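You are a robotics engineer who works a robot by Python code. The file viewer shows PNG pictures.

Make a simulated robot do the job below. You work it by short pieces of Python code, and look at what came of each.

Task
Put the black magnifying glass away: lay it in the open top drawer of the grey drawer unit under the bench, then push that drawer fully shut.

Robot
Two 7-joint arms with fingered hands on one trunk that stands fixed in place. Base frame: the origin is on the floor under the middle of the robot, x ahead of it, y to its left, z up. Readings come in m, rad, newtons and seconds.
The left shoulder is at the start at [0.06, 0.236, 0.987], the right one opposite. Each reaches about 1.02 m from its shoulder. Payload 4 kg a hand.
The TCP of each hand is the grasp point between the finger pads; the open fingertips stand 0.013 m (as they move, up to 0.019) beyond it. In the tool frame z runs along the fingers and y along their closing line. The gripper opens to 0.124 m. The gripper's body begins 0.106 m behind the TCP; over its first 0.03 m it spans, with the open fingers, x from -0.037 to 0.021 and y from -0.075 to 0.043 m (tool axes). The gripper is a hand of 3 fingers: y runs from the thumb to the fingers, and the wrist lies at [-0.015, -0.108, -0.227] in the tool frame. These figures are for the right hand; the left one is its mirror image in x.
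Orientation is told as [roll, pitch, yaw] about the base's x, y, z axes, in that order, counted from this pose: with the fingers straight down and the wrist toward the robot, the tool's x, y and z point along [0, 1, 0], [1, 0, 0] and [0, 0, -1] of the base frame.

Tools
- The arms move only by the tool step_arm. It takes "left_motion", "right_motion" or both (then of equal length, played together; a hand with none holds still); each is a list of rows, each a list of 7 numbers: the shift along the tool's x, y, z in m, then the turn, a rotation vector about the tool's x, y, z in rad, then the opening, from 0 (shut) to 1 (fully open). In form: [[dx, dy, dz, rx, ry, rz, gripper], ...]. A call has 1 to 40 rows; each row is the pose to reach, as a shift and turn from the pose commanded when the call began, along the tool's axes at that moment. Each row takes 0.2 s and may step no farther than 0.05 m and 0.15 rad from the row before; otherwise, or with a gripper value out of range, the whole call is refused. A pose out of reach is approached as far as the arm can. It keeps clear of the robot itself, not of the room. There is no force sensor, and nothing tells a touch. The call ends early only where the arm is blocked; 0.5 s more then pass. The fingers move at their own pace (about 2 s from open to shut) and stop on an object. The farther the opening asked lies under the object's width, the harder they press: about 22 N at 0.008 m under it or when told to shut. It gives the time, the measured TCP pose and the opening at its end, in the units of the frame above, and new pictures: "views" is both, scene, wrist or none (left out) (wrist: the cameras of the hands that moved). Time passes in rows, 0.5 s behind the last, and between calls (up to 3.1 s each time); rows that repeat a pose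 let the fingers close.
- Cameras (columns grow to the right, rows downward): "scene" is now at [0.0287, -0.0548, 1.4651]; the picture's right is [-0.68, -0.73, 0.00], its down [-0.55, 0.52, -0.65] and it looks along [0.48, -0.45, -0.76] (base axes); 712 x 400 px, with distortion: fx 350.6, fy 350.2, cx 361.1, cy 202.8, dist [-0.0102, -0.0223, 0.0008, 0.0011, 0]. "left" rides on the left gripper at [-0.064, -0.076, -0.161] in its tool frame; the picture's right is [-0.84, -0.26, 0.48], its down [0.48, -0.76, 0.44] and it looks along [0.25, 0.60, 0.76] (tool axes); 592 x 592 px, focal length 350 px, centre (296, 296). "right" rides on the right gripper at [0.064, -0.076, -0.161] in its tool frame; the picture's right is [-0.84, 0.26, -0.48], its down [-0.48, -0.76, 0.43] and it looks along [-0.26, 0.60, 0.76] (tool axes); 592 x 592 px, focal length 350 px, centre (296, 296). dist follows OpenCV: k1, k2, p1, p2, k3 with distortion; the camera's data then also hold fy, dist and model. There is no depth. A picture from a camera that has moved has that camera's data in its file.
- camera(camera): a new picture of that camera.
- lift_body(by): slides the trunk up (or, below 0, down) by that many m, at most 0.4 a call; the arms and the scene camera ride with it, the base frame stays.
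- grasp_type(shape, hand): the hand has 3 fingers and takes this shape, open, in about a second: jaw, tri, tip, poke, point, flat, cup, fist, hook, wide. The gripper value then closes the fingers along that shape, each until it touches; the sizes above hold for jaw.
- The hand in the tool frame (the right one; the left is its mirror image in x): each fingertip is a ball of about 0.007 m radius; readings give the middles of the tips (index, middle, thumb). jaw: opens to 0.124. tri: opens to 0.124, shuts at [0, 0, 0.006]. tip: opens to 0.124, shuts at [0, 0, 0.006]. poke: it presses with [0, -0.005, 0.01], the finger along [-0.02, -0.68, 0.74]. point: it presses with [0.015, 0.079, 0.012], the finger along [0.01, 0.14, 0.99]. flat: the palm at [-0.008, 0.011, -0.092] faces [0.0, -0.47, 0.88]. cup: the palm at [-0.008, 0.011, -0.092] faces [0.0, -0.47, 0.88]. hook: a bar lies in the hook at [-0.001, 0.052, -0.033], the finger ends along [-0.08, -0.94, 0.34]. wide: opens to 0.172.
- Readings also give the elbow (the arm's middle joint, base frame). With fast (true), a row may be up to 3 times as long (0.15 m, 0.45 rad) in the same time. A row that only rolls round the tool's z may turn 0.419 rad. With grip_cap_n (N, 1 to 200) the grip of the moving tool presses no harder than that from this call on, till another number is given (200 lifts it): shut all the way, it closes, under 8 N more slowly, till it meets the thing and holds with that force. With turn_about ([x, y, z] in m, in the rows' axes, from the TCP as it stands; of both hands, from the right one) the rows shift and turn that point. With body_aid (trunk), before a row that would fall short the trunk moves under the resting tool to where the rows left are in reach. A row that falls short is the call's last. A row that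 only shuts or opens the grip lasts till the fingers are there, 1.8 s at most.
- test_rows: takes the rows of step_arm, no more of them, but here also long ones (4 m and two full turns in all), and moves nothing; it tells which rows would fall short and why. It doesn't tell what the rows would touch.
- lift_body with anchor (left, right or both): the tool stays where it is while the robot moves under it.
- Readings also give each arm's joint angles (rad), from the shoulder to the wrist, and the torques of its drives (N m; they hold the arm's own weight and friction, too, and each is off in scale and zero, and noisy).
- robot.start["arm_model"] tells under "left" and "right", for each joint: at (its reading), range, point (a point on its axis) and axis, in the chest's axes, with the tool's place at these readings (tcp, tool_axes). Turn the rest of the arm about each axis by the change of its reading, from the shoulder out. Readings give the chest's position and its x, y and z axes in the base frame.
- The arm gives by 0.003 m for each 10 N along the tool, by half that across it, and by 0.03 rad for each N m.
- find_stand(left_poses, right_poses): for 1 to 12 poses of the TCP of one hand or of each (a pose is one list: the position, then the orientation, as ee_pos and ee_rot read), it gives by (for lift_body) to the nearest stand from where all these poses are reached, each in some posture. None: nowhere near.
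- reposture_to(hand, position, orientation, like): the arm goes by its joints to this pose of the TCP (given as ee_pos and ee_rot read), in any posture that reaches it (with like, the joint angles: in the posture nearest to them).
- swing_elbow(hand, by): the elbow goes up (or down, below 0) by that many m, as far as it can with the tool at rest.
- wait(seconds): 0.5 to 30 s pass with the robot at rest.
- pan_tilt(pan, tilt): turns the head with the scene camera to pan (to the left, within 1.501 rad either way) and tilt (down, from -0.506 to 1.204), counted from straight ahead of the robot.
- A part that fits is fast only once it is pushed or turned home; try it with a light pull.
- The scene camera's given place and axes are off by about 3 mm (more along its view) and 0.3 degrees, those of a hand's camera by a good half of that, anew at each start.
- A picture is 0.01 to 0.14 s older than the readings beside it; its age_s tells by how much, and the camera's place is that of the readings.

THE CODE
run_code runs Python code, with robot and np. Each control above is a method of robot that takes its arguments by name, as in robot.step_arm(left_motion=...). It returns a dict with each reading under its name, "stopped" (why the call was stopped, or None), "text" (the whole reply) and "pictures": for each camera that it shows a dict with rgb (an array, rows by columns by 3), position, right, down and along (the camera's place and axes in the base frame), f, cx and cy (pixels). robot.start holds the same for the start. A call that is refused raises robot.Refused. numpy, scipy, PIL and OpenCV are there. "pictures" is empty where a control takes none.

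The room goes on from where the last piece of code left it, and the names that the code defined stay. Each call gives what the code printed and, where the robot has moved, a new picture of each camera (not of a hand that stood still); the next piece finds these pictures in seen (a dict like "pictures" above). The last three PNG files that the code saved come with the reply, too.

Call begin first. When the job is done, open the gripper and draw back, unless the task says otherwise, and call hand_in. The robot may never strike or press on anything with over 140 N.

Request:
begin()

```text
The code runs in /workdir/runs/start0.
t: 0.0
left_ee_pos: [0.5591, -0.0467, 0.9608]
left_ee_rot: [0.003, 0.003, -0.001]
left_width: 0.1238
left_shape: jaw
left_fingertips: [[-0.0085, 0.0688, 0.0052], [0.0088, 0.0684, 0.005], [0.0002, -0.068, 0.0016]]
left_joint angles: [-0.674, 0.473, 0.016, 1.895, -1.091, 0.742, 1.4]
left_joint torques: [-5.84, -14.9, 3.13, -7.21, -0.51, -0.22, 0.06]
left_elbow: [0.2263, 0.2247, 1.3482]
right_ee_pos: [0.4552, -0.5729, 0.9711]
right_ee_rot: [0.003, 0.002, 0.001]
right_width: 0.1237
right_shape: jaw
right_fingertips: [[0.0083, 0.0687, 0.0052], [-0.0093, 0.0685, 0.0048], [-0.0003, -0.0686, 0.0025]]
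right_joint angles: [0.843, -0.051, 0.108, 1.939, 0.379, 0.586, -1.096]
right_joint torques: [-3.53, -14.92, 2.93, -8.06, 0.32, -0.48, 0.16]
right_elbow: [0.0764, -0.383, 1.3557]
trunk travel left (down, up): [-0.35, 0.24]
chest position: [0.0022, -0.0015, 0.9865]
chest axes: [[1.0, 0.0, -0.0013], [0.0, 1.0, 0.0011], [0.0013, -0.0011, 1.0]]
head pan, tilt: [-0.752, 0.857]
at 0 s; pictures: scene, right, left
```

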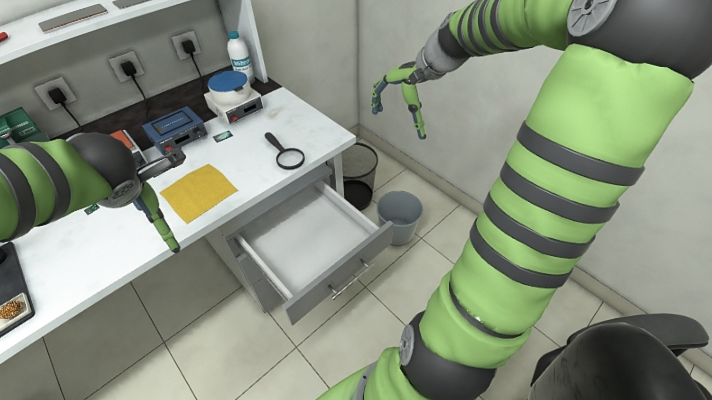

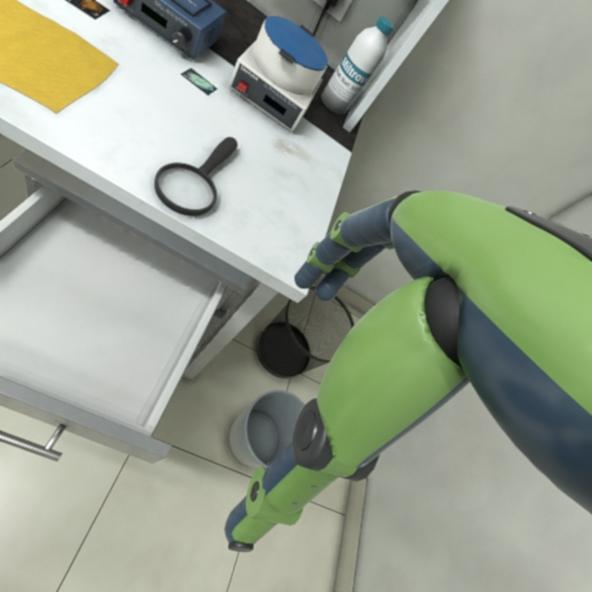

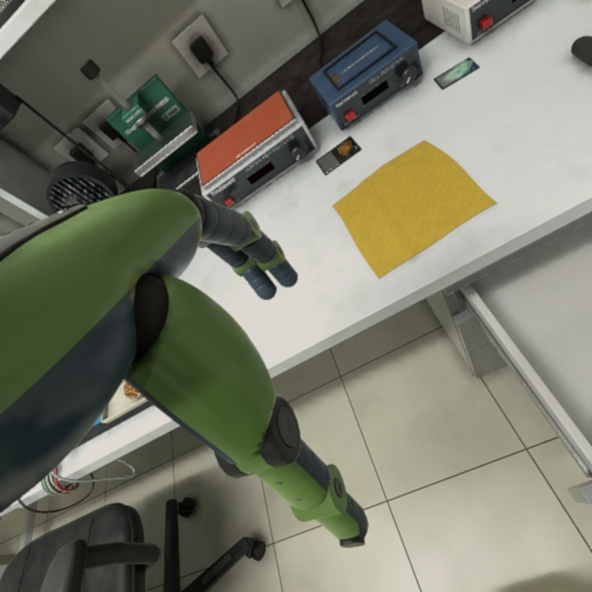

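```python
import numpy as np, cv2, json
from PIL import Image
s=robot.start
print(s.keys())
for k,v in s['pictures'].items():
    print(k,{a:(b if a!='rgb' else b.shape) for a,b in v.items()})
print(s['arm_model'])
print(s['text'])
Image.fromarray(s['pictures']['scene']['rgb']).resize((1424,800),Image.LANCZOS).save('sc.png')
Image.fromarray(s['pictures']['right']['rgb']).resize((1184,1184),Image.LANCZOS).save('r.png')
```

```text
dict_keys(['stopped', 'text', 't', 'left_ee_pos', 'left_ee_rot', 'left_width', 'left_shape', 'left_fingertips', 'left_joint angles', 'left_joint torques', 'left_elbow', 'right_ee_pos', 'right_ee_rot', 'right_width', 'right_shape', 'right_fingertips', 'right_joint angles', 'right_joint torques', 'right_elbow', 'trunk travel left (down, up)', 'chest position', 'chest axes', 'head pan, tilt', 'pictures', 'arm_model'])
scene {'position': array([ 0.0287, -0.0548,  1.4651]), 'right': array([-6.827e-01, -7.307e-01,  1.000e-04]), 'down': array([-0.5534,  0.5169, -0.6531]), 'along': array([ 0.4772, -0.4459, -0.7572]), 'f': 350.6, 'cx': 361.1, 'cy': 202.8, 'fy': 350.2, 'dist': array([-0.0102, -0.0223,  0.0008,  0.0011,  0.    ]), 'model': 'radial', 'age_s': 0.028, 'rgb': (400, 712, 3)}
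right {'position': array([ 0.3791, -0.5099,  1.1327]), 'right': array([ 0.2567, -0.8383,  0.481 ]), 'down': array([-0.7595, -0.4828, -0.4361]), 'along': array([ 0.5978, -0.2534, -0.7606]), 'f': 350.1, 'cx': 296.0, 'cy': 296.0, 'age_s': 0.035, 'rgb': (592, 592, 3)}
left {'position': array([ 0.4835, -0.1103,  1.1215]), 'right': array([-0.2564, -0.8378, -0.482 ]), 'down': array([-0.7609,  0.4825, -0.4337]), 'along': array([ 0.596 ,  0.2556, -0.7613]), 'f': 350.1, 'cx': 296.0, 'cy': 296.0, 'age_s': 0.016, 'rgb': (592, 592, 3)}
{'left': {'at': [-0.673, 0.47298, 0.01658, 1.89613, -1.09135, 0.74159, 1.39958], 'range': [[-2.25147, 2.25147], [-1.46608, 2.05949], [-2.56563, 2.56563], [0.03491, 2.56563], [-2.86234, 2.86234], [-2.00713, 2.00713], [-3.00197, 3.00197]], 'point': [[0.0589, 0.1775, -0.1615], [0.0587, 0.2367, 0.0001], [0.101, 0.2414, 0.1115], [0.2268, 0.2254, 0.3624], [0.3124, 0.139, 0.3326], [0.4479, -0.0293, 0.2018], [0.4901, -0.0293, 0.146]], 'axis': [[-0.0012, 0.344, 0.939], [0.6237, 0.7342, -0.2681], [-0.355, -0.0396, -0.934], [0.6351, 0.7229, -0.272], [-0.5365, 0.6662, 0.518], [0.786, 0.1711, 0.5941], [-0.6031, 0.001, 0.7977]], 'slides': [False, False, False, False, False, False, False], 'tcp': [0.5558, -0.0447, -0.0247], 'tool_axes': [[0.0, 1.0, -0.0012], [1.0, 0.0, 0.0016], [0.0016, -0.0012, -1.0]]}, 'right': {'at': [0.84352, -0.04992, 0.10838, 1.93854, 0.37874, 0.58643, -1.09607], 'range': [[-2.25147, 2.25147], [-1.46608, 2.05949], [-2.56563, 2.56563], [0.03491, 2.56563], [-2.86234, 2.86234], [-2.00713, 2.00713], [-3.00197, 3.00197]], 'point': [[0.0589, -0.1756, -0.1611], [0.0587, -0.2345, 0.0006], [0.0546, -0.271, 0.1141], [0.0741, -0.3817, 0.3717], [0.167, -0.4606, 0.3433], [0.3448, -0.5851, 0.2142], [0.387, -0.5852, 0.1583]], 'axis': [[0.0012, 0.3418, -0.9398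], [0.7466, 0.6248, 0.2283], [-0.0344, -0.3064, 0.9513], [0.6704, 0.6989, 0.2494], [0.7041, -0.4929, -0.5112], [0.7095, 0.4577, 0.5358], [0.6031, -0.0011, -0.7977]], 'slides': [False, False, False, False, False, False, False], 'tcp': [0.4528, -0.5703, -0.0124], 'tool_axes': [[0.0001, 1.0, -0.0013], [1.0, -0.0001, 0.0016], [0.0016, -0.0013, -1.0]]}}
t: 0.0
left_ee_pos: [0.5591, -0.0467, 0.9608]
left_ee_rot: [0.003, 0.003, -0.001]
left_width: 0.1238
left_shape: jaw
left_fingertips: [[-0.0085, 0.0688, 0.0052], [0.0088, 0.0684, 0.005], [0.0002, -0.068, 0.0016]]
left_joint angles: [-0.674, 0.473, 0.016, 1.895, -1.091, 0.742, 1.4]
left_joint torques: [-5.84, -14.9, 3.13, -7.21, -0.51, -0.22, 0.06]
left_elbow: [0.2263, 0.2247, 1.3482]
right_ee_pos: [0.4552, -0.5729, 0.9711]
right_ee_rot: [0.003, 0.002, 0.001]
right_width: 0.1237
right_shape: jaw
right_fingertips: [[0.0083, 0.0687, 0.0052], [-0.0093, 0.0685, 0.0048], [-0.0003, -0.0686, 0.0025]]
right_joint angles: [0.843, -0.051, 0.108, 1.939, 0.379, 0.586, -1.096]
right_joint torques: [-3.53, -14.92, 2.93, -8.06, 0.32, -0.48, 0.16]
right_elbow: [0.0764, -0.383, 1.3557]
trunk travel left (down, up): [-0.35, 0.24]
chest position: [0.0022, -0.0015, 0.9865]
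chest axes: [[1.0, 0.0, -0.0013], [0.0, 1.0, 0.0011], [0.0013, -0.0011, 1.0]]
head pan, tilt: [-0.752, 0.857]
at 0 s; pictures: sc.png, r.png
```

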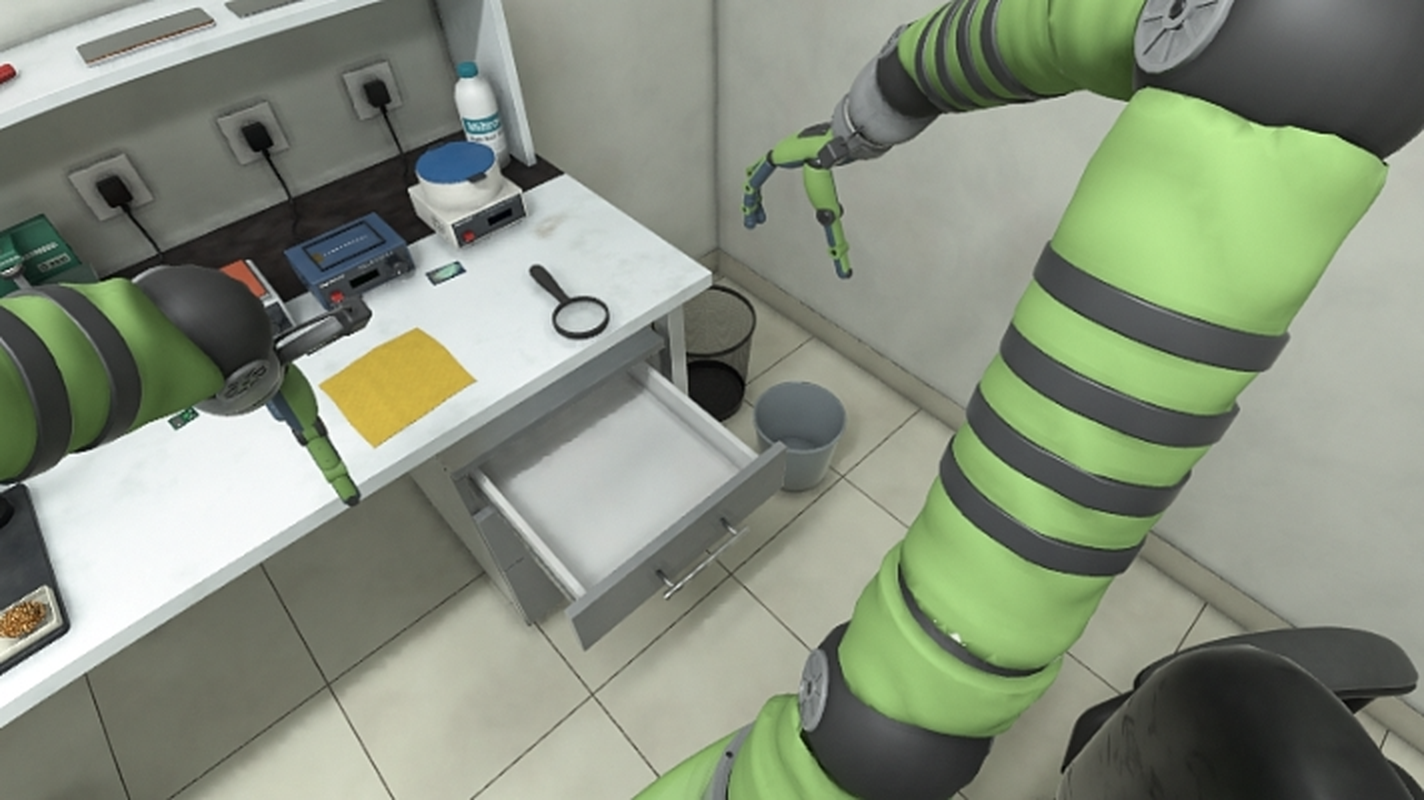

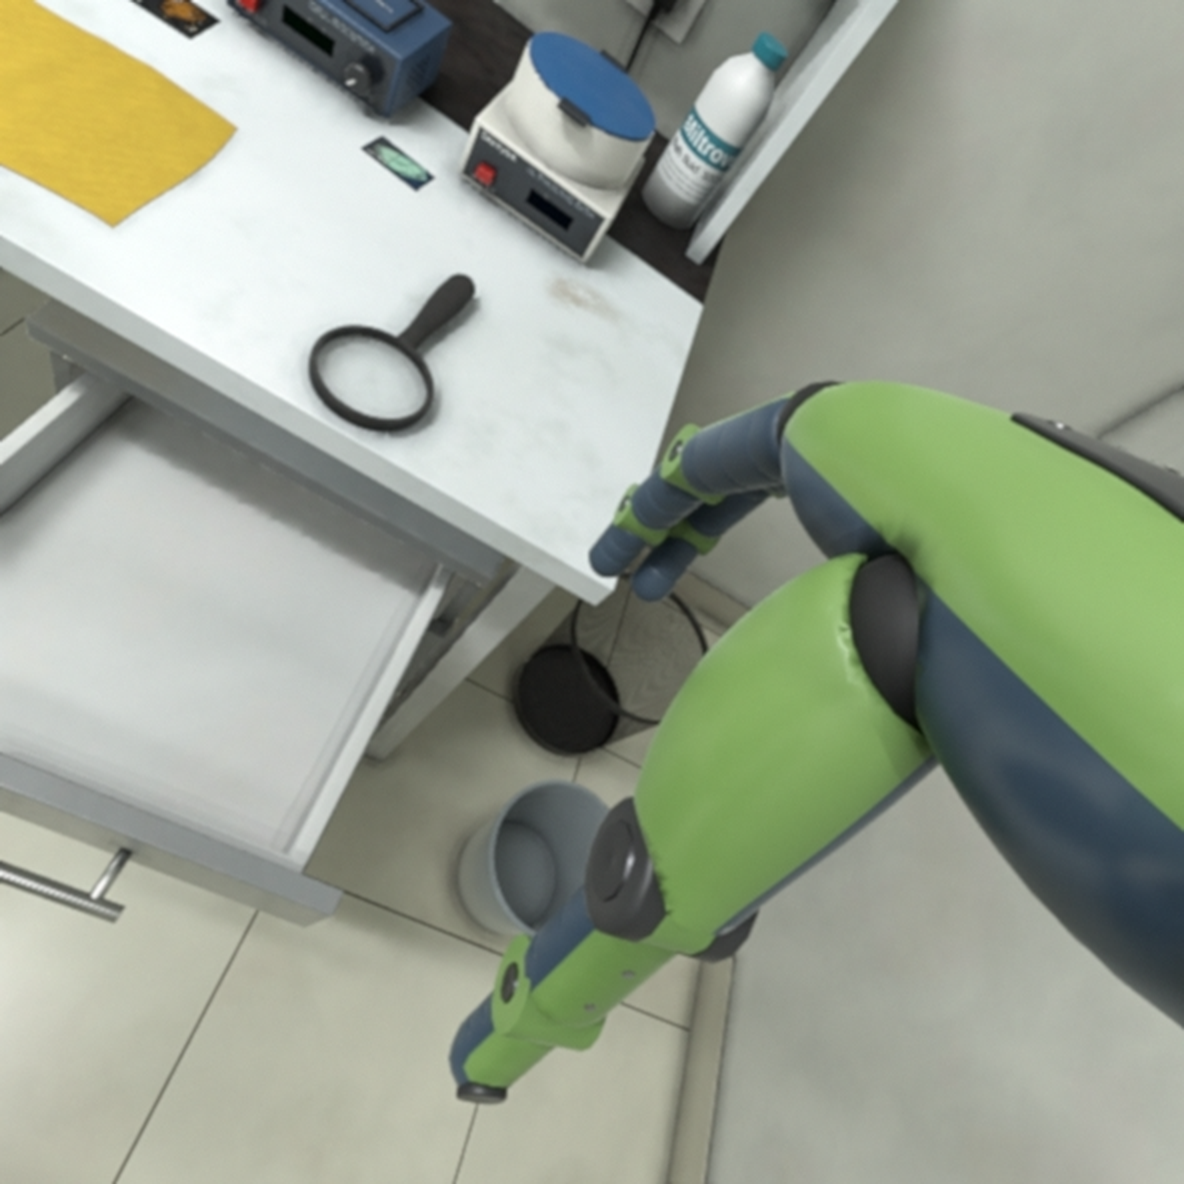

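```python
from scipy.spatial.transform import Rotation as Rot
np.set_printoptions(precision=4,suppress=True)
def ray(p,uv):
    u,v=uv
    if 'dist' in p:
        K=np.array([[p['f'],0,p['cx']],[0,p['fy'],p['cy']],[0,0,1]])
        x,y=cv2.undistortPoints(np.array([[[u,v]]],float),K,np.array(p['dist']))[0,0]
    else:
        x=(u-p['cx'])/p['f'];y=(v-p['cy'])/p['f']
    d=x*p['right']+y*p['down']+p['along']
    return np.array(p['position']),d/np.linalg.norm(d)
def tri(*obs):
    A=np.zeros((3,3));b=np.zeros(3);rs=[]
    for p,uv in obs:
        o,d=ray(p,uv);M=np.eye(3)-np.outer(d,d);A+=M;b+=M@o;rs.append((o,M))
    X=np.linalg.solve(A,b)
    return X,np.array([np.linalg.norm(M@(X-o)) for o,M in rs])
def onz(p,uv,z):
    o,d=ray(p,uv);return o+d*(z-o[2])/d[2]
def proj(p,X):
    X=np.array(X,float)-p['position']
    x=X@p['right']/(X@p['along']);y=X@p['down']/(X@p['along'])
    if 'dist' in p:
        k1,k2,p1,p2,k3=p['dist'];r2=x*x+y*y;c=1+k1*r2+k2*r2*r2+k3*r2**3
        x,y=x*c+2*p1*x*y+p2*(r2+2*x*x),y*c+p1*(r2+2*y*y)+2*p2*x*y
    return np.array([p['cx']+p['f']*x,p['cy']+p.get('fy',p['f'])*y])
def crop(p,box,sc,name):
    im=Image.fromarray(p['rgb']).crop(box);im=im.resize((im.width*sc,im.height*sc),Image.BICUBIC);im.save(name)
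S0=s['pictures']['scene'];R0=s['pictures']['right'];L0=s['pictures']['left']
h=lambda a:(np.array(a)+.5)/2-.5
for n,a,b in [('lens',(581,317),(372,377)),('handle end',(535,268),(466,280)),('neck',(564,301),(408,342)),('bench corner',(711,272),(616,585)),('cloth corner',(476,380),(114,225)),('cloth c2',(417,328),(237,129)),('front right top',(785,448),(340,892)),('handle bar end',(747,529),(120,912)),('inner side front',(757,457),(298,858))]:
    print(n,*tri((S0,h(a)),(R0,h(b))))
print(tri((S0,h((476,380))),(R0,h((114,225))),(L0,(497,204))))
print(tri((S0,h((417,328))),(R0,h((237,129))),(L0,(424,141))))
print(tri((S0,h((375,448))),(L0,(379,278))))
crop(S0,(200,120,420,340),5,'a.png')
```

```text
lens [ 0.7405 -0.4335  0.762 ] [0.0026 0.0026]
handle end [ 0.8836 -0.4459  0.7652] [0.0019 0.0019]
neck [ 0.7928 -0.4378  0.7583] [0.0021 0.0021]
bench corner [ 0.6913 -0.6496  0.759 ] [0.0013 0.0013]
cloth corner [ 0.744  -0.2561  0.753 ] [0.0019 0.0019]
cloth c2 [ 0.9011 -0.2462  0.7503] [0.0023 0.0023]
front right top [ 0.4654 -0.5924  0.5681] [0.0055 0.0055]
handle bar end [ 0.4156 -0.4665  0.5207] [0.0008 0.0008]
inner side front [ 0.4808 -0.5522  0.5638] [0. 0.]
(array([ 0.7459, -0.2545,  0.7501]), array([0.0034, 0.0012, 0.0026]))
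(array([ 0.9043, -0.2448,  0.7478]), array([0.0032, 0.0022, 0.0019]))
(array([ 0.7297, -0.0982,  0.7545]), array([0.0019, 0.0019]))
at 0 s; pictures: a.png
```

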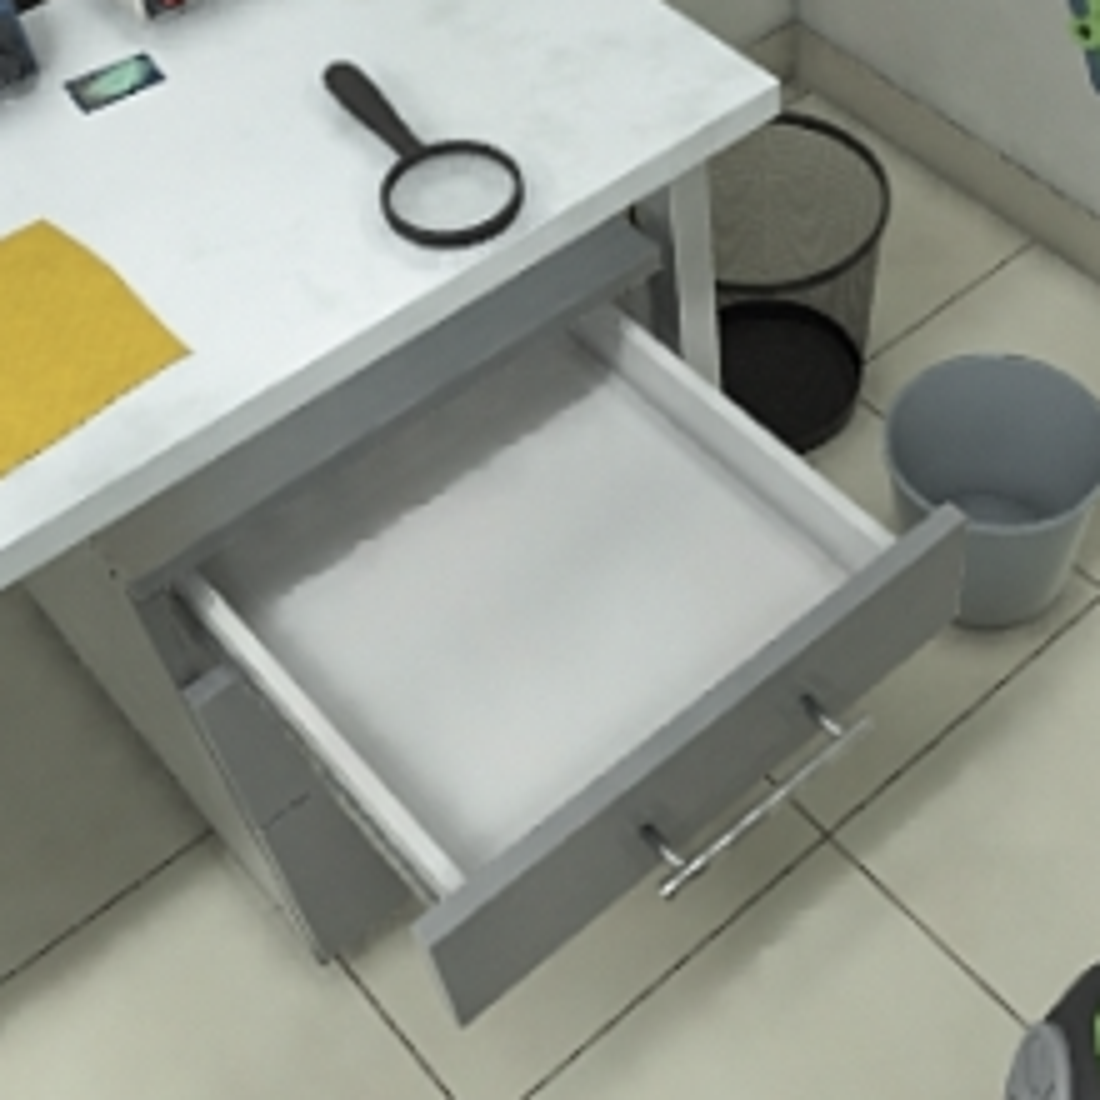

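```python
RB=np.array([[0,1,0],[1,0,0],[0,0,-1.]]).T
def Rm(rpy): return Rot.from_euler('xyz',rpy).as_matrix()@RB
def rpy(R): return Rot.from_matrix(R@RB.T).as_euler('xyz')
def Rw(ax,deg): return Rot.from_rotvec(np.radians(deg)*np.array(ax,float)/np.linalg.norm(ax)).as_matrix()
cmd={'right':[np.array(s['right_ee_pos']),Rm(s['right_ee_rot']),1.0],'left':[np.array(s['left_ee_pos']),Rm(s['left_ee_rot']),1.0]}
def rows_to(hand,p,R=None,g=None,step=0.03,rs=0.1,start=None,minn=1):
    p0,R0_,g0=cmd[hand] if start is None else start
    R=R0_ if R is None else R; g=g0 if g is None else g
    d=R0_.T@(np.array(p)-p0); rv=Rot.from_matrix(R0_.T@R).as_rotvec()
    n=int(max(minn,np.ceil(np.linalg.norm(d)/step),np.ceil(np.linalg.norm(rv)/rs)))
    return [list(map(float,list(d*i/n)+list(rv*i/n)+[g])) for i in range(1,n+1)]
for yaw in (85,-95):
  for tilt in (0,10,20,30):
    R=Rw([0,0,1],-5)@Rw([0,1,0],-tilt)@Rw([0,0,1],yaw+5)@RB
    try:
        r=robot.find_stand(right_poses=[[0.825,-0.441,0.765]+list(map(float,rpy(R))),[0.825,-0.441,0.83]+list(map(float,rpy(R)))])
        print(yaw,tilt,R[:,2],r['text'])
    except Exception as e: print(e)
```

```text
85 0 [ 0.  0. -1.] by: None
85 10 [ 0.173  -0.0151 -0.9848] by: None
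85 20 [ 0.3407 -0.0298 -0.9397] by: None
85 30 [ 0.4981 -0.0436 -0.866 ] by: 0.0
-95 0 [ 0.  0. -1.] by: None
-95 10 [ 0.173  -0.0151 -0.9848] by: 0.0
-95 20 [ 0.3407 -0.0298 -0.9397] by: 0.0
-95 30 [ 0.4981 -0.0436 -0.866 ] by: 0.0
at 0 s; pictures: scene
```

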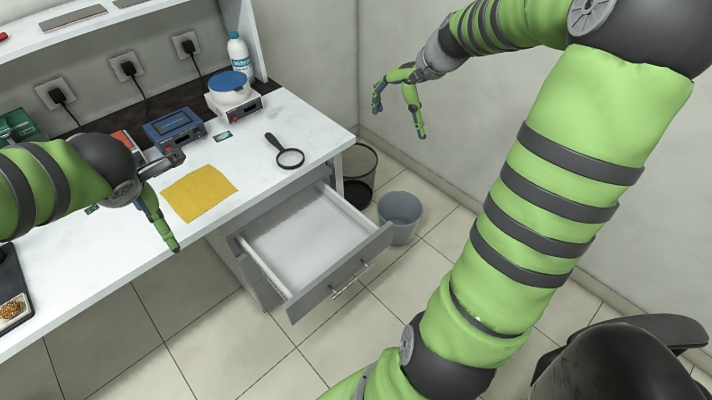

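```python
def Rg(tilt,yaw=-95): return Rw([0,0,1],yaw+90)@Rw([0,1,0],-tilt)@Rw([0,0,1],-90)@RB
def path_rows(hand,wps,step=0.04,rs=0.12):
    p0,R0_,g0=cmd[hand]; rows=[]; pp,Rp=p0,R0_
    for p,R,g in wps:
        p=np.array(p,float); rv=Rot.from_matrix(Rp.T@R).as_rotvec()
        n=int(max(1,np.ceil(np.linalg.norm(p-pp)/step),np.ceil(np.linalg.norm(rv)/rs)))
        for i in range(1,n+1):
            pi=pp+(p-pp)*i/n; Ri=Rp@Rot.from_rotvec(rv*i/n).as_matrix()
            rows.append(list(map(float,list(R0_.T@(pi-p0))+list(Rot.from_matrix(R0_.T@Ri).as_rotvec())+[g])))
        pp,Rp=p,R
    return rows
for tilt in (4,7,10,14):
    rows=path_rows('right',[([0.70,-0.46,0.92],Rg(tilt),1),([0.81,-0.44,0.85],Rg(tilt),1),([0.82,-0.44,0.765],Rg(tilt),1)])
    print(tilt,len(rows),robot.test_rows(right_motion=rows)['text'])
```

```text
4 21 every row is in reach
right fingertips at the last pose, as now bent (base frame): [[0.822, -0.509, 0.763], [0.805, -0.508, 0.762], [0.826, -0.371, 0.765]]
7 21 every row is in reach
right fingertips at the last pose, as now bent (base frame): [[0.822, -0.509, 0.763], [0.805, -0.508, 0.761], [0.826, -0.371, 0.765]]
10 21 every row is in reach
right fingertips at the last pose, as now bent (base frame): [[0.822, -0.509, 0.764], [0.806, -0.508, 0.761], [0.826, -0.371, 0.765]]
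14 21 every row is in reach
right fingertips at the last pose, as now bent (base frame): [[0.823, -0.509, 0.764], [0.806, -0.508, 0.76], [0.826, -0.371, 0.765]]
at 0 s; pictures: scene
```

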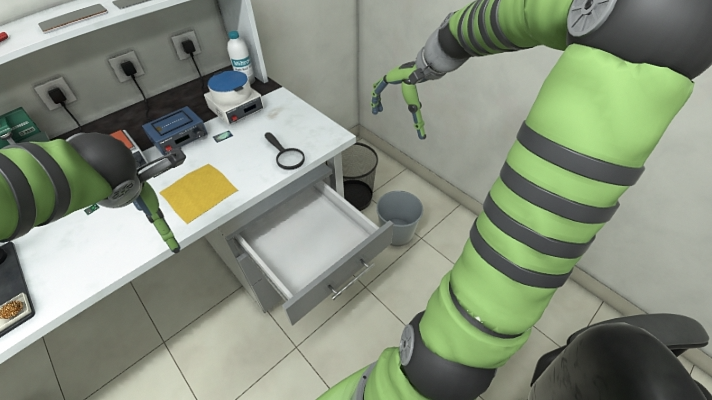

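```python
last={}
def show(r,hand='right'):
    print('t',r['t'],'stopped',r['stopped'],'pos',r[hand+'_ee_pos'],'rot',r[hand+'_ee_rot'],'w',r[hand+'_width'])
    print('  q',r[hand+'_joint angles'],'tau',r[hand+'_joint torques'],'elbow',r[hand+'_elbow'],'chest',r['chest position'])
    print('  tips',r[hand+'_fingertips'])
def go(hand,wps,step=0.04,rs=0.12,hold=0,**kw):
    global last
    rows=path_rows(hand,wps,step,rs); rows+= [rows[-1]]*hold
    assert len(rows)<=40,len(rows)
    r=robot.step_arm(**{hand+'_motion':rows},**kw); last=r
    cmd[hand]=[np.array(wps[-1][0],float),wps[-1][1],wps[-1][2]]
    show(r,hand)
    e=np.array(r[hand+'_ee_pos'])-cmd[hand][0]
    print('  err',e,Rot.from_matrix(Rm(r[hand+'_ee_rot'])@cmd[hand][1].T).as_rotvec())
    if r['stopped']: print(r['text'])
    return r
r=go('left',[([0.48,0.16,1.02],RB,1)])
r=go('right',[([0.42,-0.44,0.90],RB,1)],views='both')
P1=r['pictures']
```

```text
t 2.6 stopped None pos [0.4771, 0.1584, 1.0194] rot [0.0, -0.001, -0.001] w 0.1238
  q [-0.499, -0.068, -0.054, 2.236, -0.934, 0.684, 0.986] tau [-3.27, -5.21, 3.24, -7.93, -0.34, -0.49, 0.0] elbow [0.0718, 0.3686, 1.3627] chest [0.0013, -0.0008, 0.987]
  tips [[-0.0085, 0.0688, 0.0052], [0.0088, 0.0684, 0.005], [0.0002, -0.068, 0.0016]]
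  err [-0.0029 -0.0016 -0.0006] [-0.    -0.001 -0.001]
t 4.8 stopped None pos [0.4198, -0.4405, 0.9035] rot [0.003, 0.002, 0.001] w 0.1238
  q [0.723, -0.166, 0.148, 2.368, 0.492, 0.248, -1.121] tau [-2.57, -11.39, 2.92, -6.98, 0.02, -0.34, 0.19] elbow [0.043, -0.3514, 1.3676] chest [0.0012, -0.0005, 0.987]
  tips [[0.0083, 0.0687, 0.0052], [-0.0093, 0.0685, 0.0048], [-0.0003, -0.0686, 0.0025]]
  err [-0.0002 -0.0005  0.0035] [0.003 0.002 0.001]
at 5 s; pictures: scene, right, left
```

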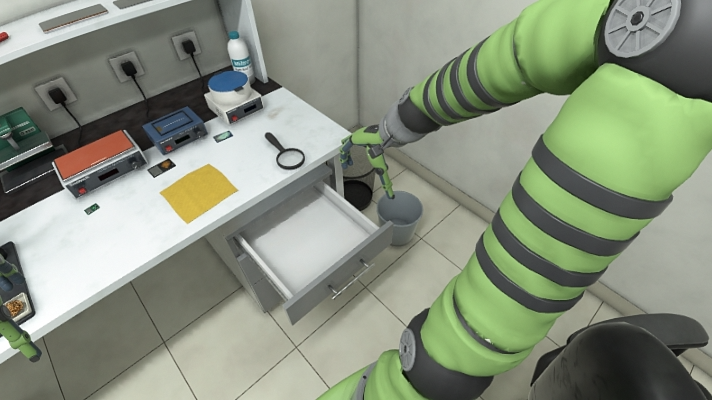

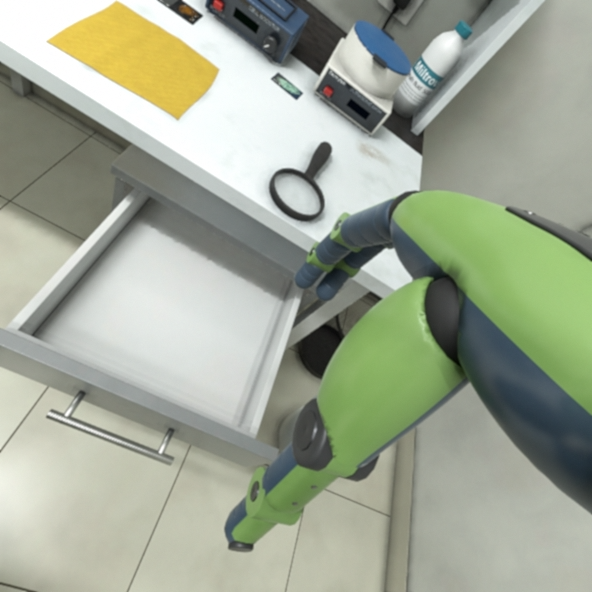

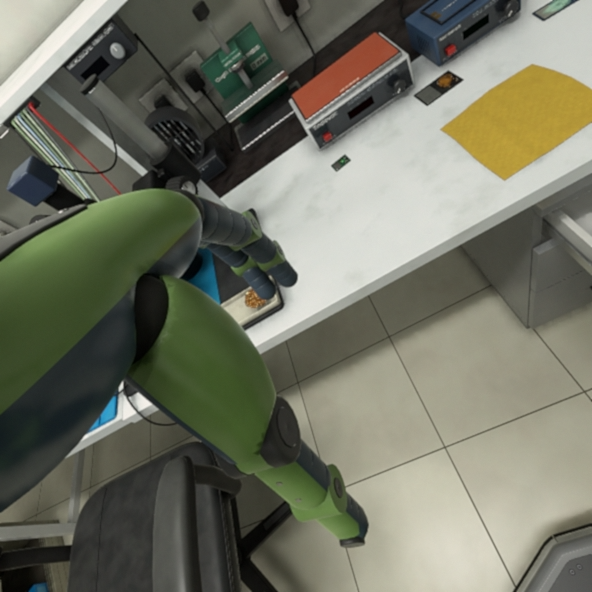

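```python
R1=P1['right'];S1=P1['scene'];L1=seen['left']
crop(R1,(0,130,340,480),4,'a.png')
crop(S1,(200,120,420,340),5,'b.png')
```

```text
at 5 s; pictures: a.png, b.png
```

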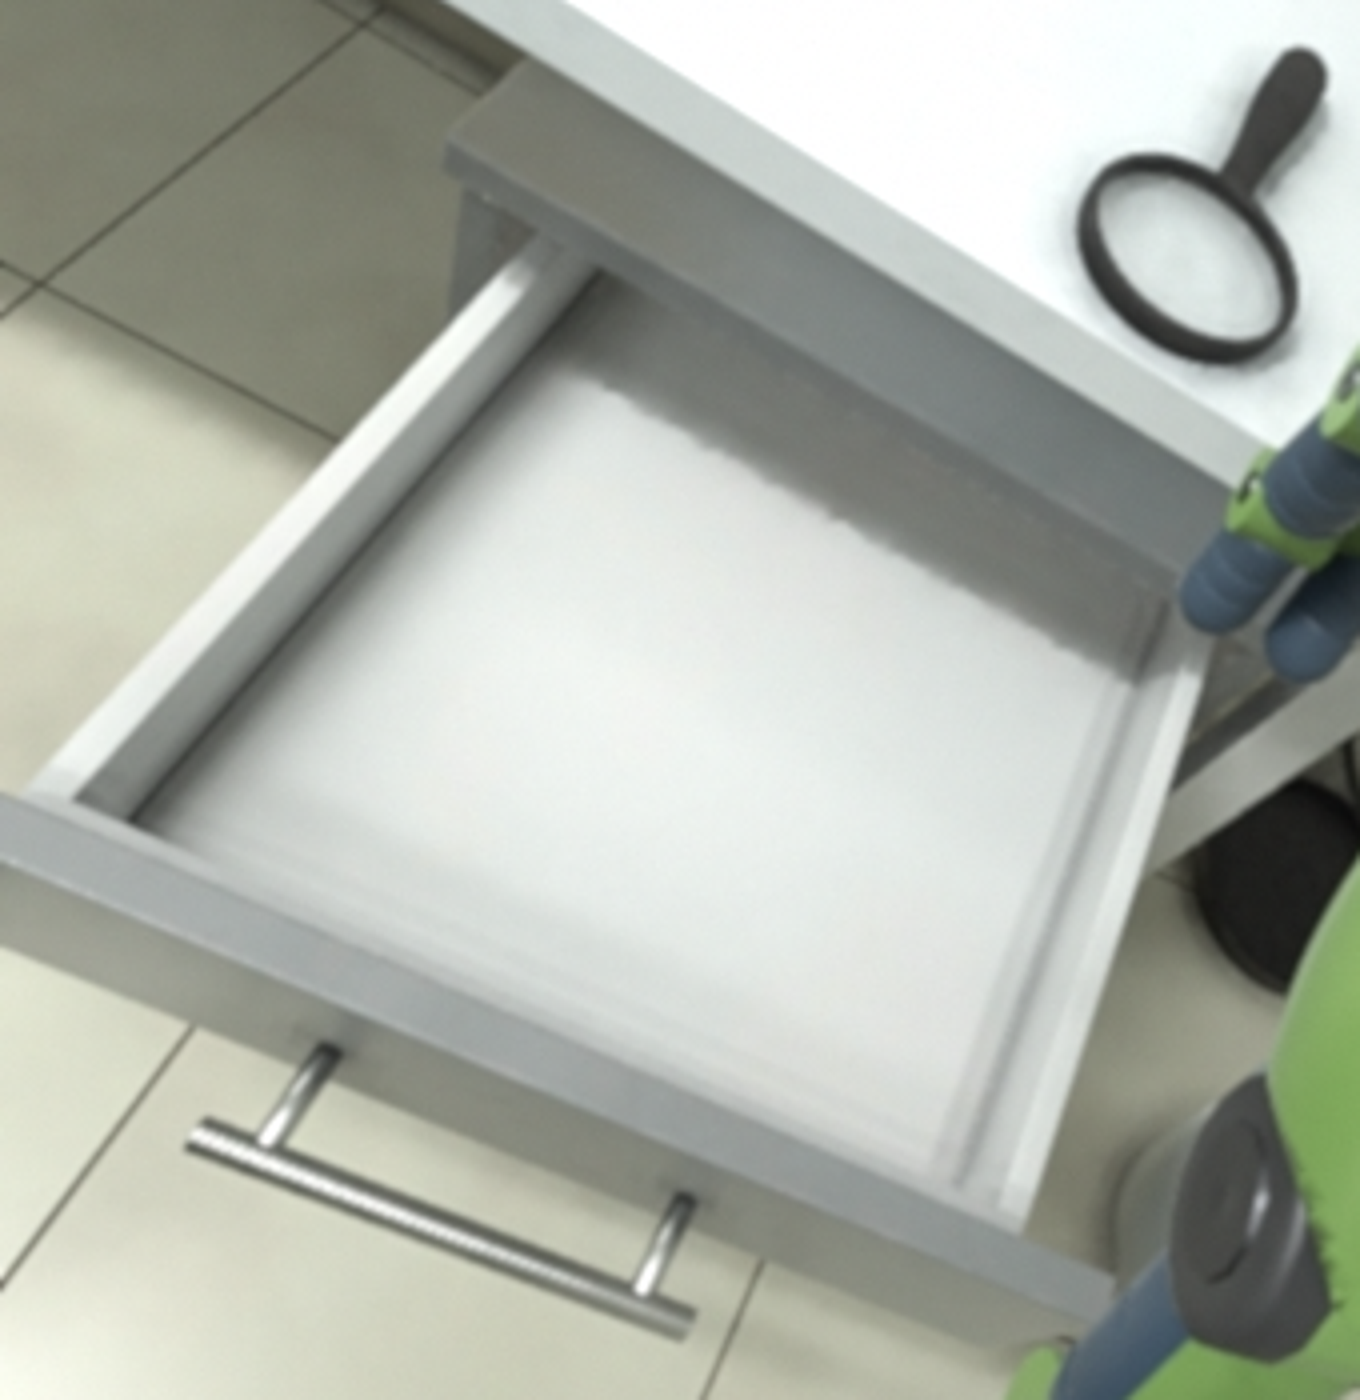

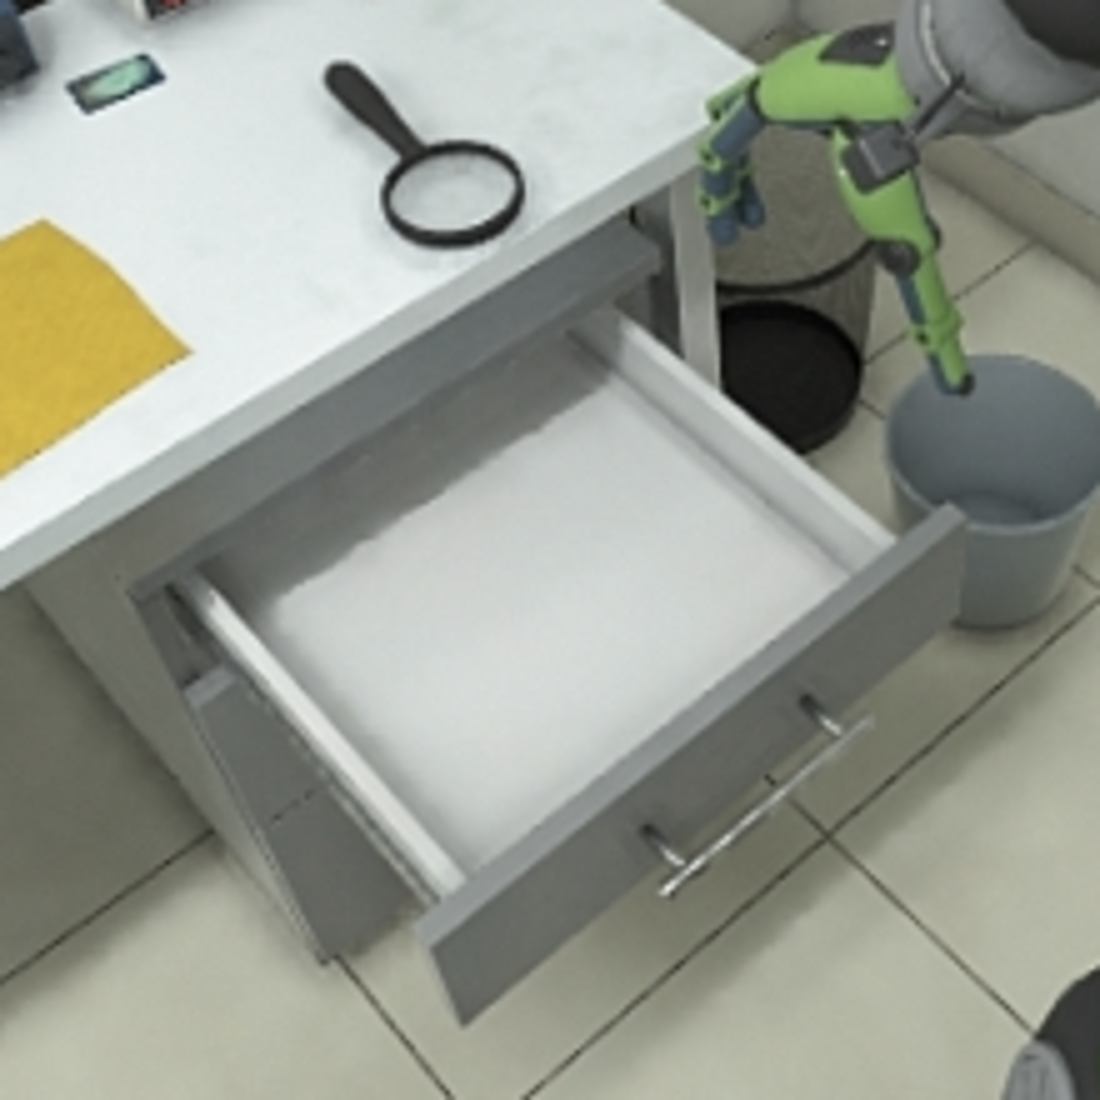

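```python
def cp(uv,o,sc): return (np.array(uv)+.5)/sc-.5+np.array(o)
a=lambda uv:cp(uv,(0,130),4); b=lambda uv:cp(uv,(200,120),5)
def plane(p,u1,u2):
    o,d1=ray(p,u1);_,d2=ray(p,u2);n=np.cross(d1,d2);return o,n/np.linalg.norm(n)
def rayplane(p,uv,pl):
    o,d=ray(p,uv);return o+d*((pl[0]-o)@pl[1])/(d@pl[1])
print('bar L',tri((R1,a((195,1133))),(S1,b((663,893)))))
print('bar R',tri((R1,a((690,1325))),(S1,b((872,720))),(R0,h((120,912)))))
print('post L',tri((R1,a((330,1052))),(S1,b((647,830)))))
print('post R',tri((R1,a((685,1200))),(S1,b((806,701))),(R0,h((126,853)))))
print('unit top L',tri((R1,a((445,140))),(S1,b((130,585))),(R0,h((27,320)))))
print('unit top R',tri((S1,b((660,250))),(R0,h((503,558)))))
pl=plane(S1,b((570,335)),b((850,570)))
print('right floor',rayplane(R1,a((960,1185)),pl),rayplane(R1,a((1140,675)),pl))
pl2=plane(S1,b((620,313)),b((897,540)))
print('right top outer',rayplane(R1,a((1020,1230)),pl2),rayplane(R1,a((1212,645)),pl2))
pl3=plane(S1,b((200,572)),b((467,880)))
print('left top inner',rayplane(R1,a((75,798)),pl3),rayplane(R1,a((530,285)),pl3))
for z in (0.49,0.50,0.51,0.52):
    print(z,'left floor',onz(R1,a((135,818)),z),onz(R1,a((600,270)),z),'right',onz(R1,a((960,1185)),z))
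for z in (0.55,0.56,0.57):
    print(z,'left top inner',onz(R1,a((75,798)),z),onz(R1,a((530,285)),z),'right',onz(R1,a((997,1215)),z))
for z in (0.57,0.58,0.59):
    print(z,'front top',onz(R1,a((0,860)),z),onz(R1,a((1090,1330)),z),onz(S1,b((428,945)),z),onz(S1,b((967,517)),z),onz(R0,h((333,916)),z))
print('lens',tri((R1,a((1189,252))),(S1,b((453,188))),(R0,h((372,373)))))
print('hend',tri((R1,a((1303,68))),(S1,b((340,76))),(R0,h((460,288)))))
```

```text
bar L (array([ 0.4115, -0.2995,  0.529 ]), array([0.0003, 0.0003]))
bar R (array([ 0.4136, -0.466 ,  0.5256]), array([0.0027, 0.002 , 0.0024]))
post L (array([ 0.4478, -0.3186,  0.5286]), array([0.001, 0.001]))
post R (array([ 0.4491, -0.4467,  0.5255]), array([0.0031, 0.0016, 0.002 ]))
unit top L (array([ 0.7559, -0.1732,  0.5949]), array([0.0026, 0.0025, 0.0008]))
unit top R (array([ 0.7636, -0.5907,  0.6081]), array([0.0083, 0.0083]))
right floor [ 0.4888 -0.5365  0.5268] [ 0.7467 -0.5361  0.5224]
right top outer [ 0.4687 -0.5466  0.5801] [ 0.7469 -0.55    0.571 ]
left top inner [ 0.4813 -0.2179  0.5515] [ 0.7444 -0.2177  0.5525]
0.49 left floor [ 0.4998 -0.2179  0.49  ] [ 0.8229 -0.2174  0.49  ] right [ 0.4987 -0.5474  0.49  ]
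0.5 left floor [ 0.4971 -0.2206  0.5   ] [ 0.8146 -0.2202  0.5   ] right [ 0.496  -0.5444  0.5   ]
0.51 left floor [ 0.4943 -0.2233  0.51  ] [ 0.8063 -0.2229  0.51  ] right [ 0.4933 -0.5415  0.51  ]
0.52 left floor [ 0.4916 -0.2261  0.52  ] [ 0.7979 -0.2257  0.52  ] right [ 0.4906 -0.5385  0.52  ]
0.55 left top inner [ 0.4817 -0.2175  0.55  ] [ 0.7463 -0.2169  0.55  ] right [ 0.4781 -0.5468  0.55  ]
0.56 left top inner [ 0.479  -0.2205  0.56  ] [ 0.7385 -0.22    0.56  ] right [ 0.4755 -0.5435  0.56  ]
0.57 left top inner [ 0.4764 -0.2236  0.57  ] [ 0.7307 -0.2231  0.57  ] right [ 0.4729 -0.5402  0.57  ]
0.57 front top [ 0.4524 -0.2197  0.57  ] [ 0.4499 -0.5867  0.57  ] [ 0.4579 -0.1771  0.57  ] [ 0.4603 -0.5981  0.57  ] [ 0.454  -0.5917  0.57  ]
0.58 front top [ 0.4502 -0.2228  0.58  ] [ 0.4478 -0.5825  0.58  ] [ 0.4531 -0.1757  0.58  ] [ 0.4555 -0.592   0.58  ] [ 0.4527 -0.5902  0.58  ]
0.59 front top [ 0.448 -0.226  0.59 ] [ 0.4456 -0.5782  0.59  ] [ 0.4483 -0.1743  0.59  ] [ 0.4507 -0.586   0.59  ] [ 0.4513 -0.5888  0.59  ]
lens (array([ 0.7406, -0.4325,  0.763 ]), array([0.0042, 0.0052, 0.001 ]))
hend (array([ 0.8819, -0.4448,  0.7588]), array([0.0016, 0.0051, 0.0036]))
at 5 s; pictures: none, as the robot has not moved
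```

```python
r=go('right',[([0.66,-0.45,0.92],Rg(6),1),([0.78,-0.44,0.87],Rg(6),1)],hold=1,views='both')
P2=r['pictures']
```

```text
t 11.8 stopped None pos [0.7806, -0.4389, 0.8722] rot [0.104, -0.002, -1.66] w 0.1238
  q [0.017, 0.871, -0.105, 1.054, -0.983, 1.262, 1.955] tau [-11.07, -24.76, 1.33, -7.8, -0.84, -0.17, 0.2] elbow [0.3878, -0.3202, 1.1986] chest [0.0025, -0.0, 0.9867]
  tips [[0.0083, 0.0687, 0.0052], [-0.0093, 0.0685, 0.0048], [-0.0003, -0.0686, 0.0025]]
  err [0.0006 0.0011 0.0022] [-0.0019  0.0009 -0.0019]
at 12 s; pictures: scene, right
```

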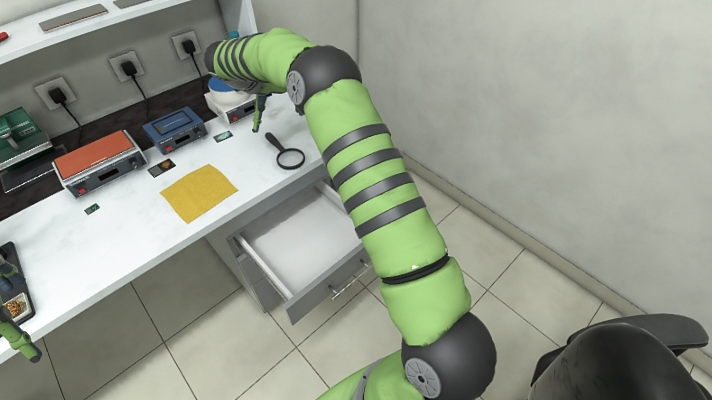

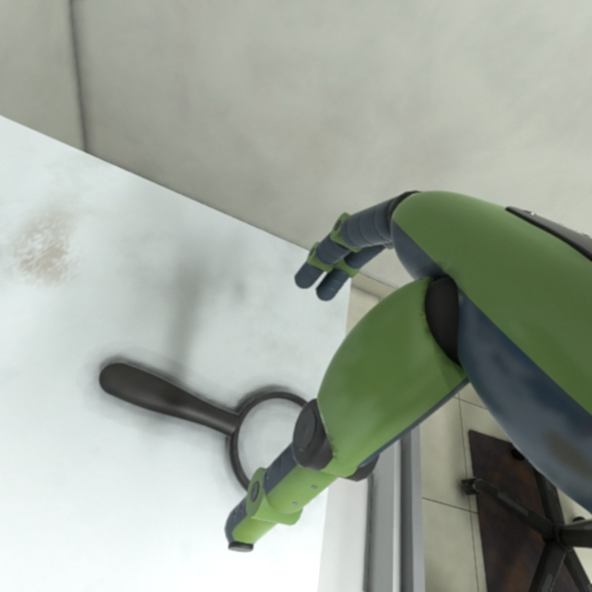

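```python
R2=P2['right'];S2=P2['scene']
crop(R2,(80,330,340,510),5,'a.png')
crop(R0,(140,120,260,230),8,'b.png')
crop(R1,(250,125,350,235),8,'c.png')
print(R2['position'])
```

```text
[ 0.8324 -0.3665  1.0393]
at 12 s; pictures: a.png, b.png, c.png
```

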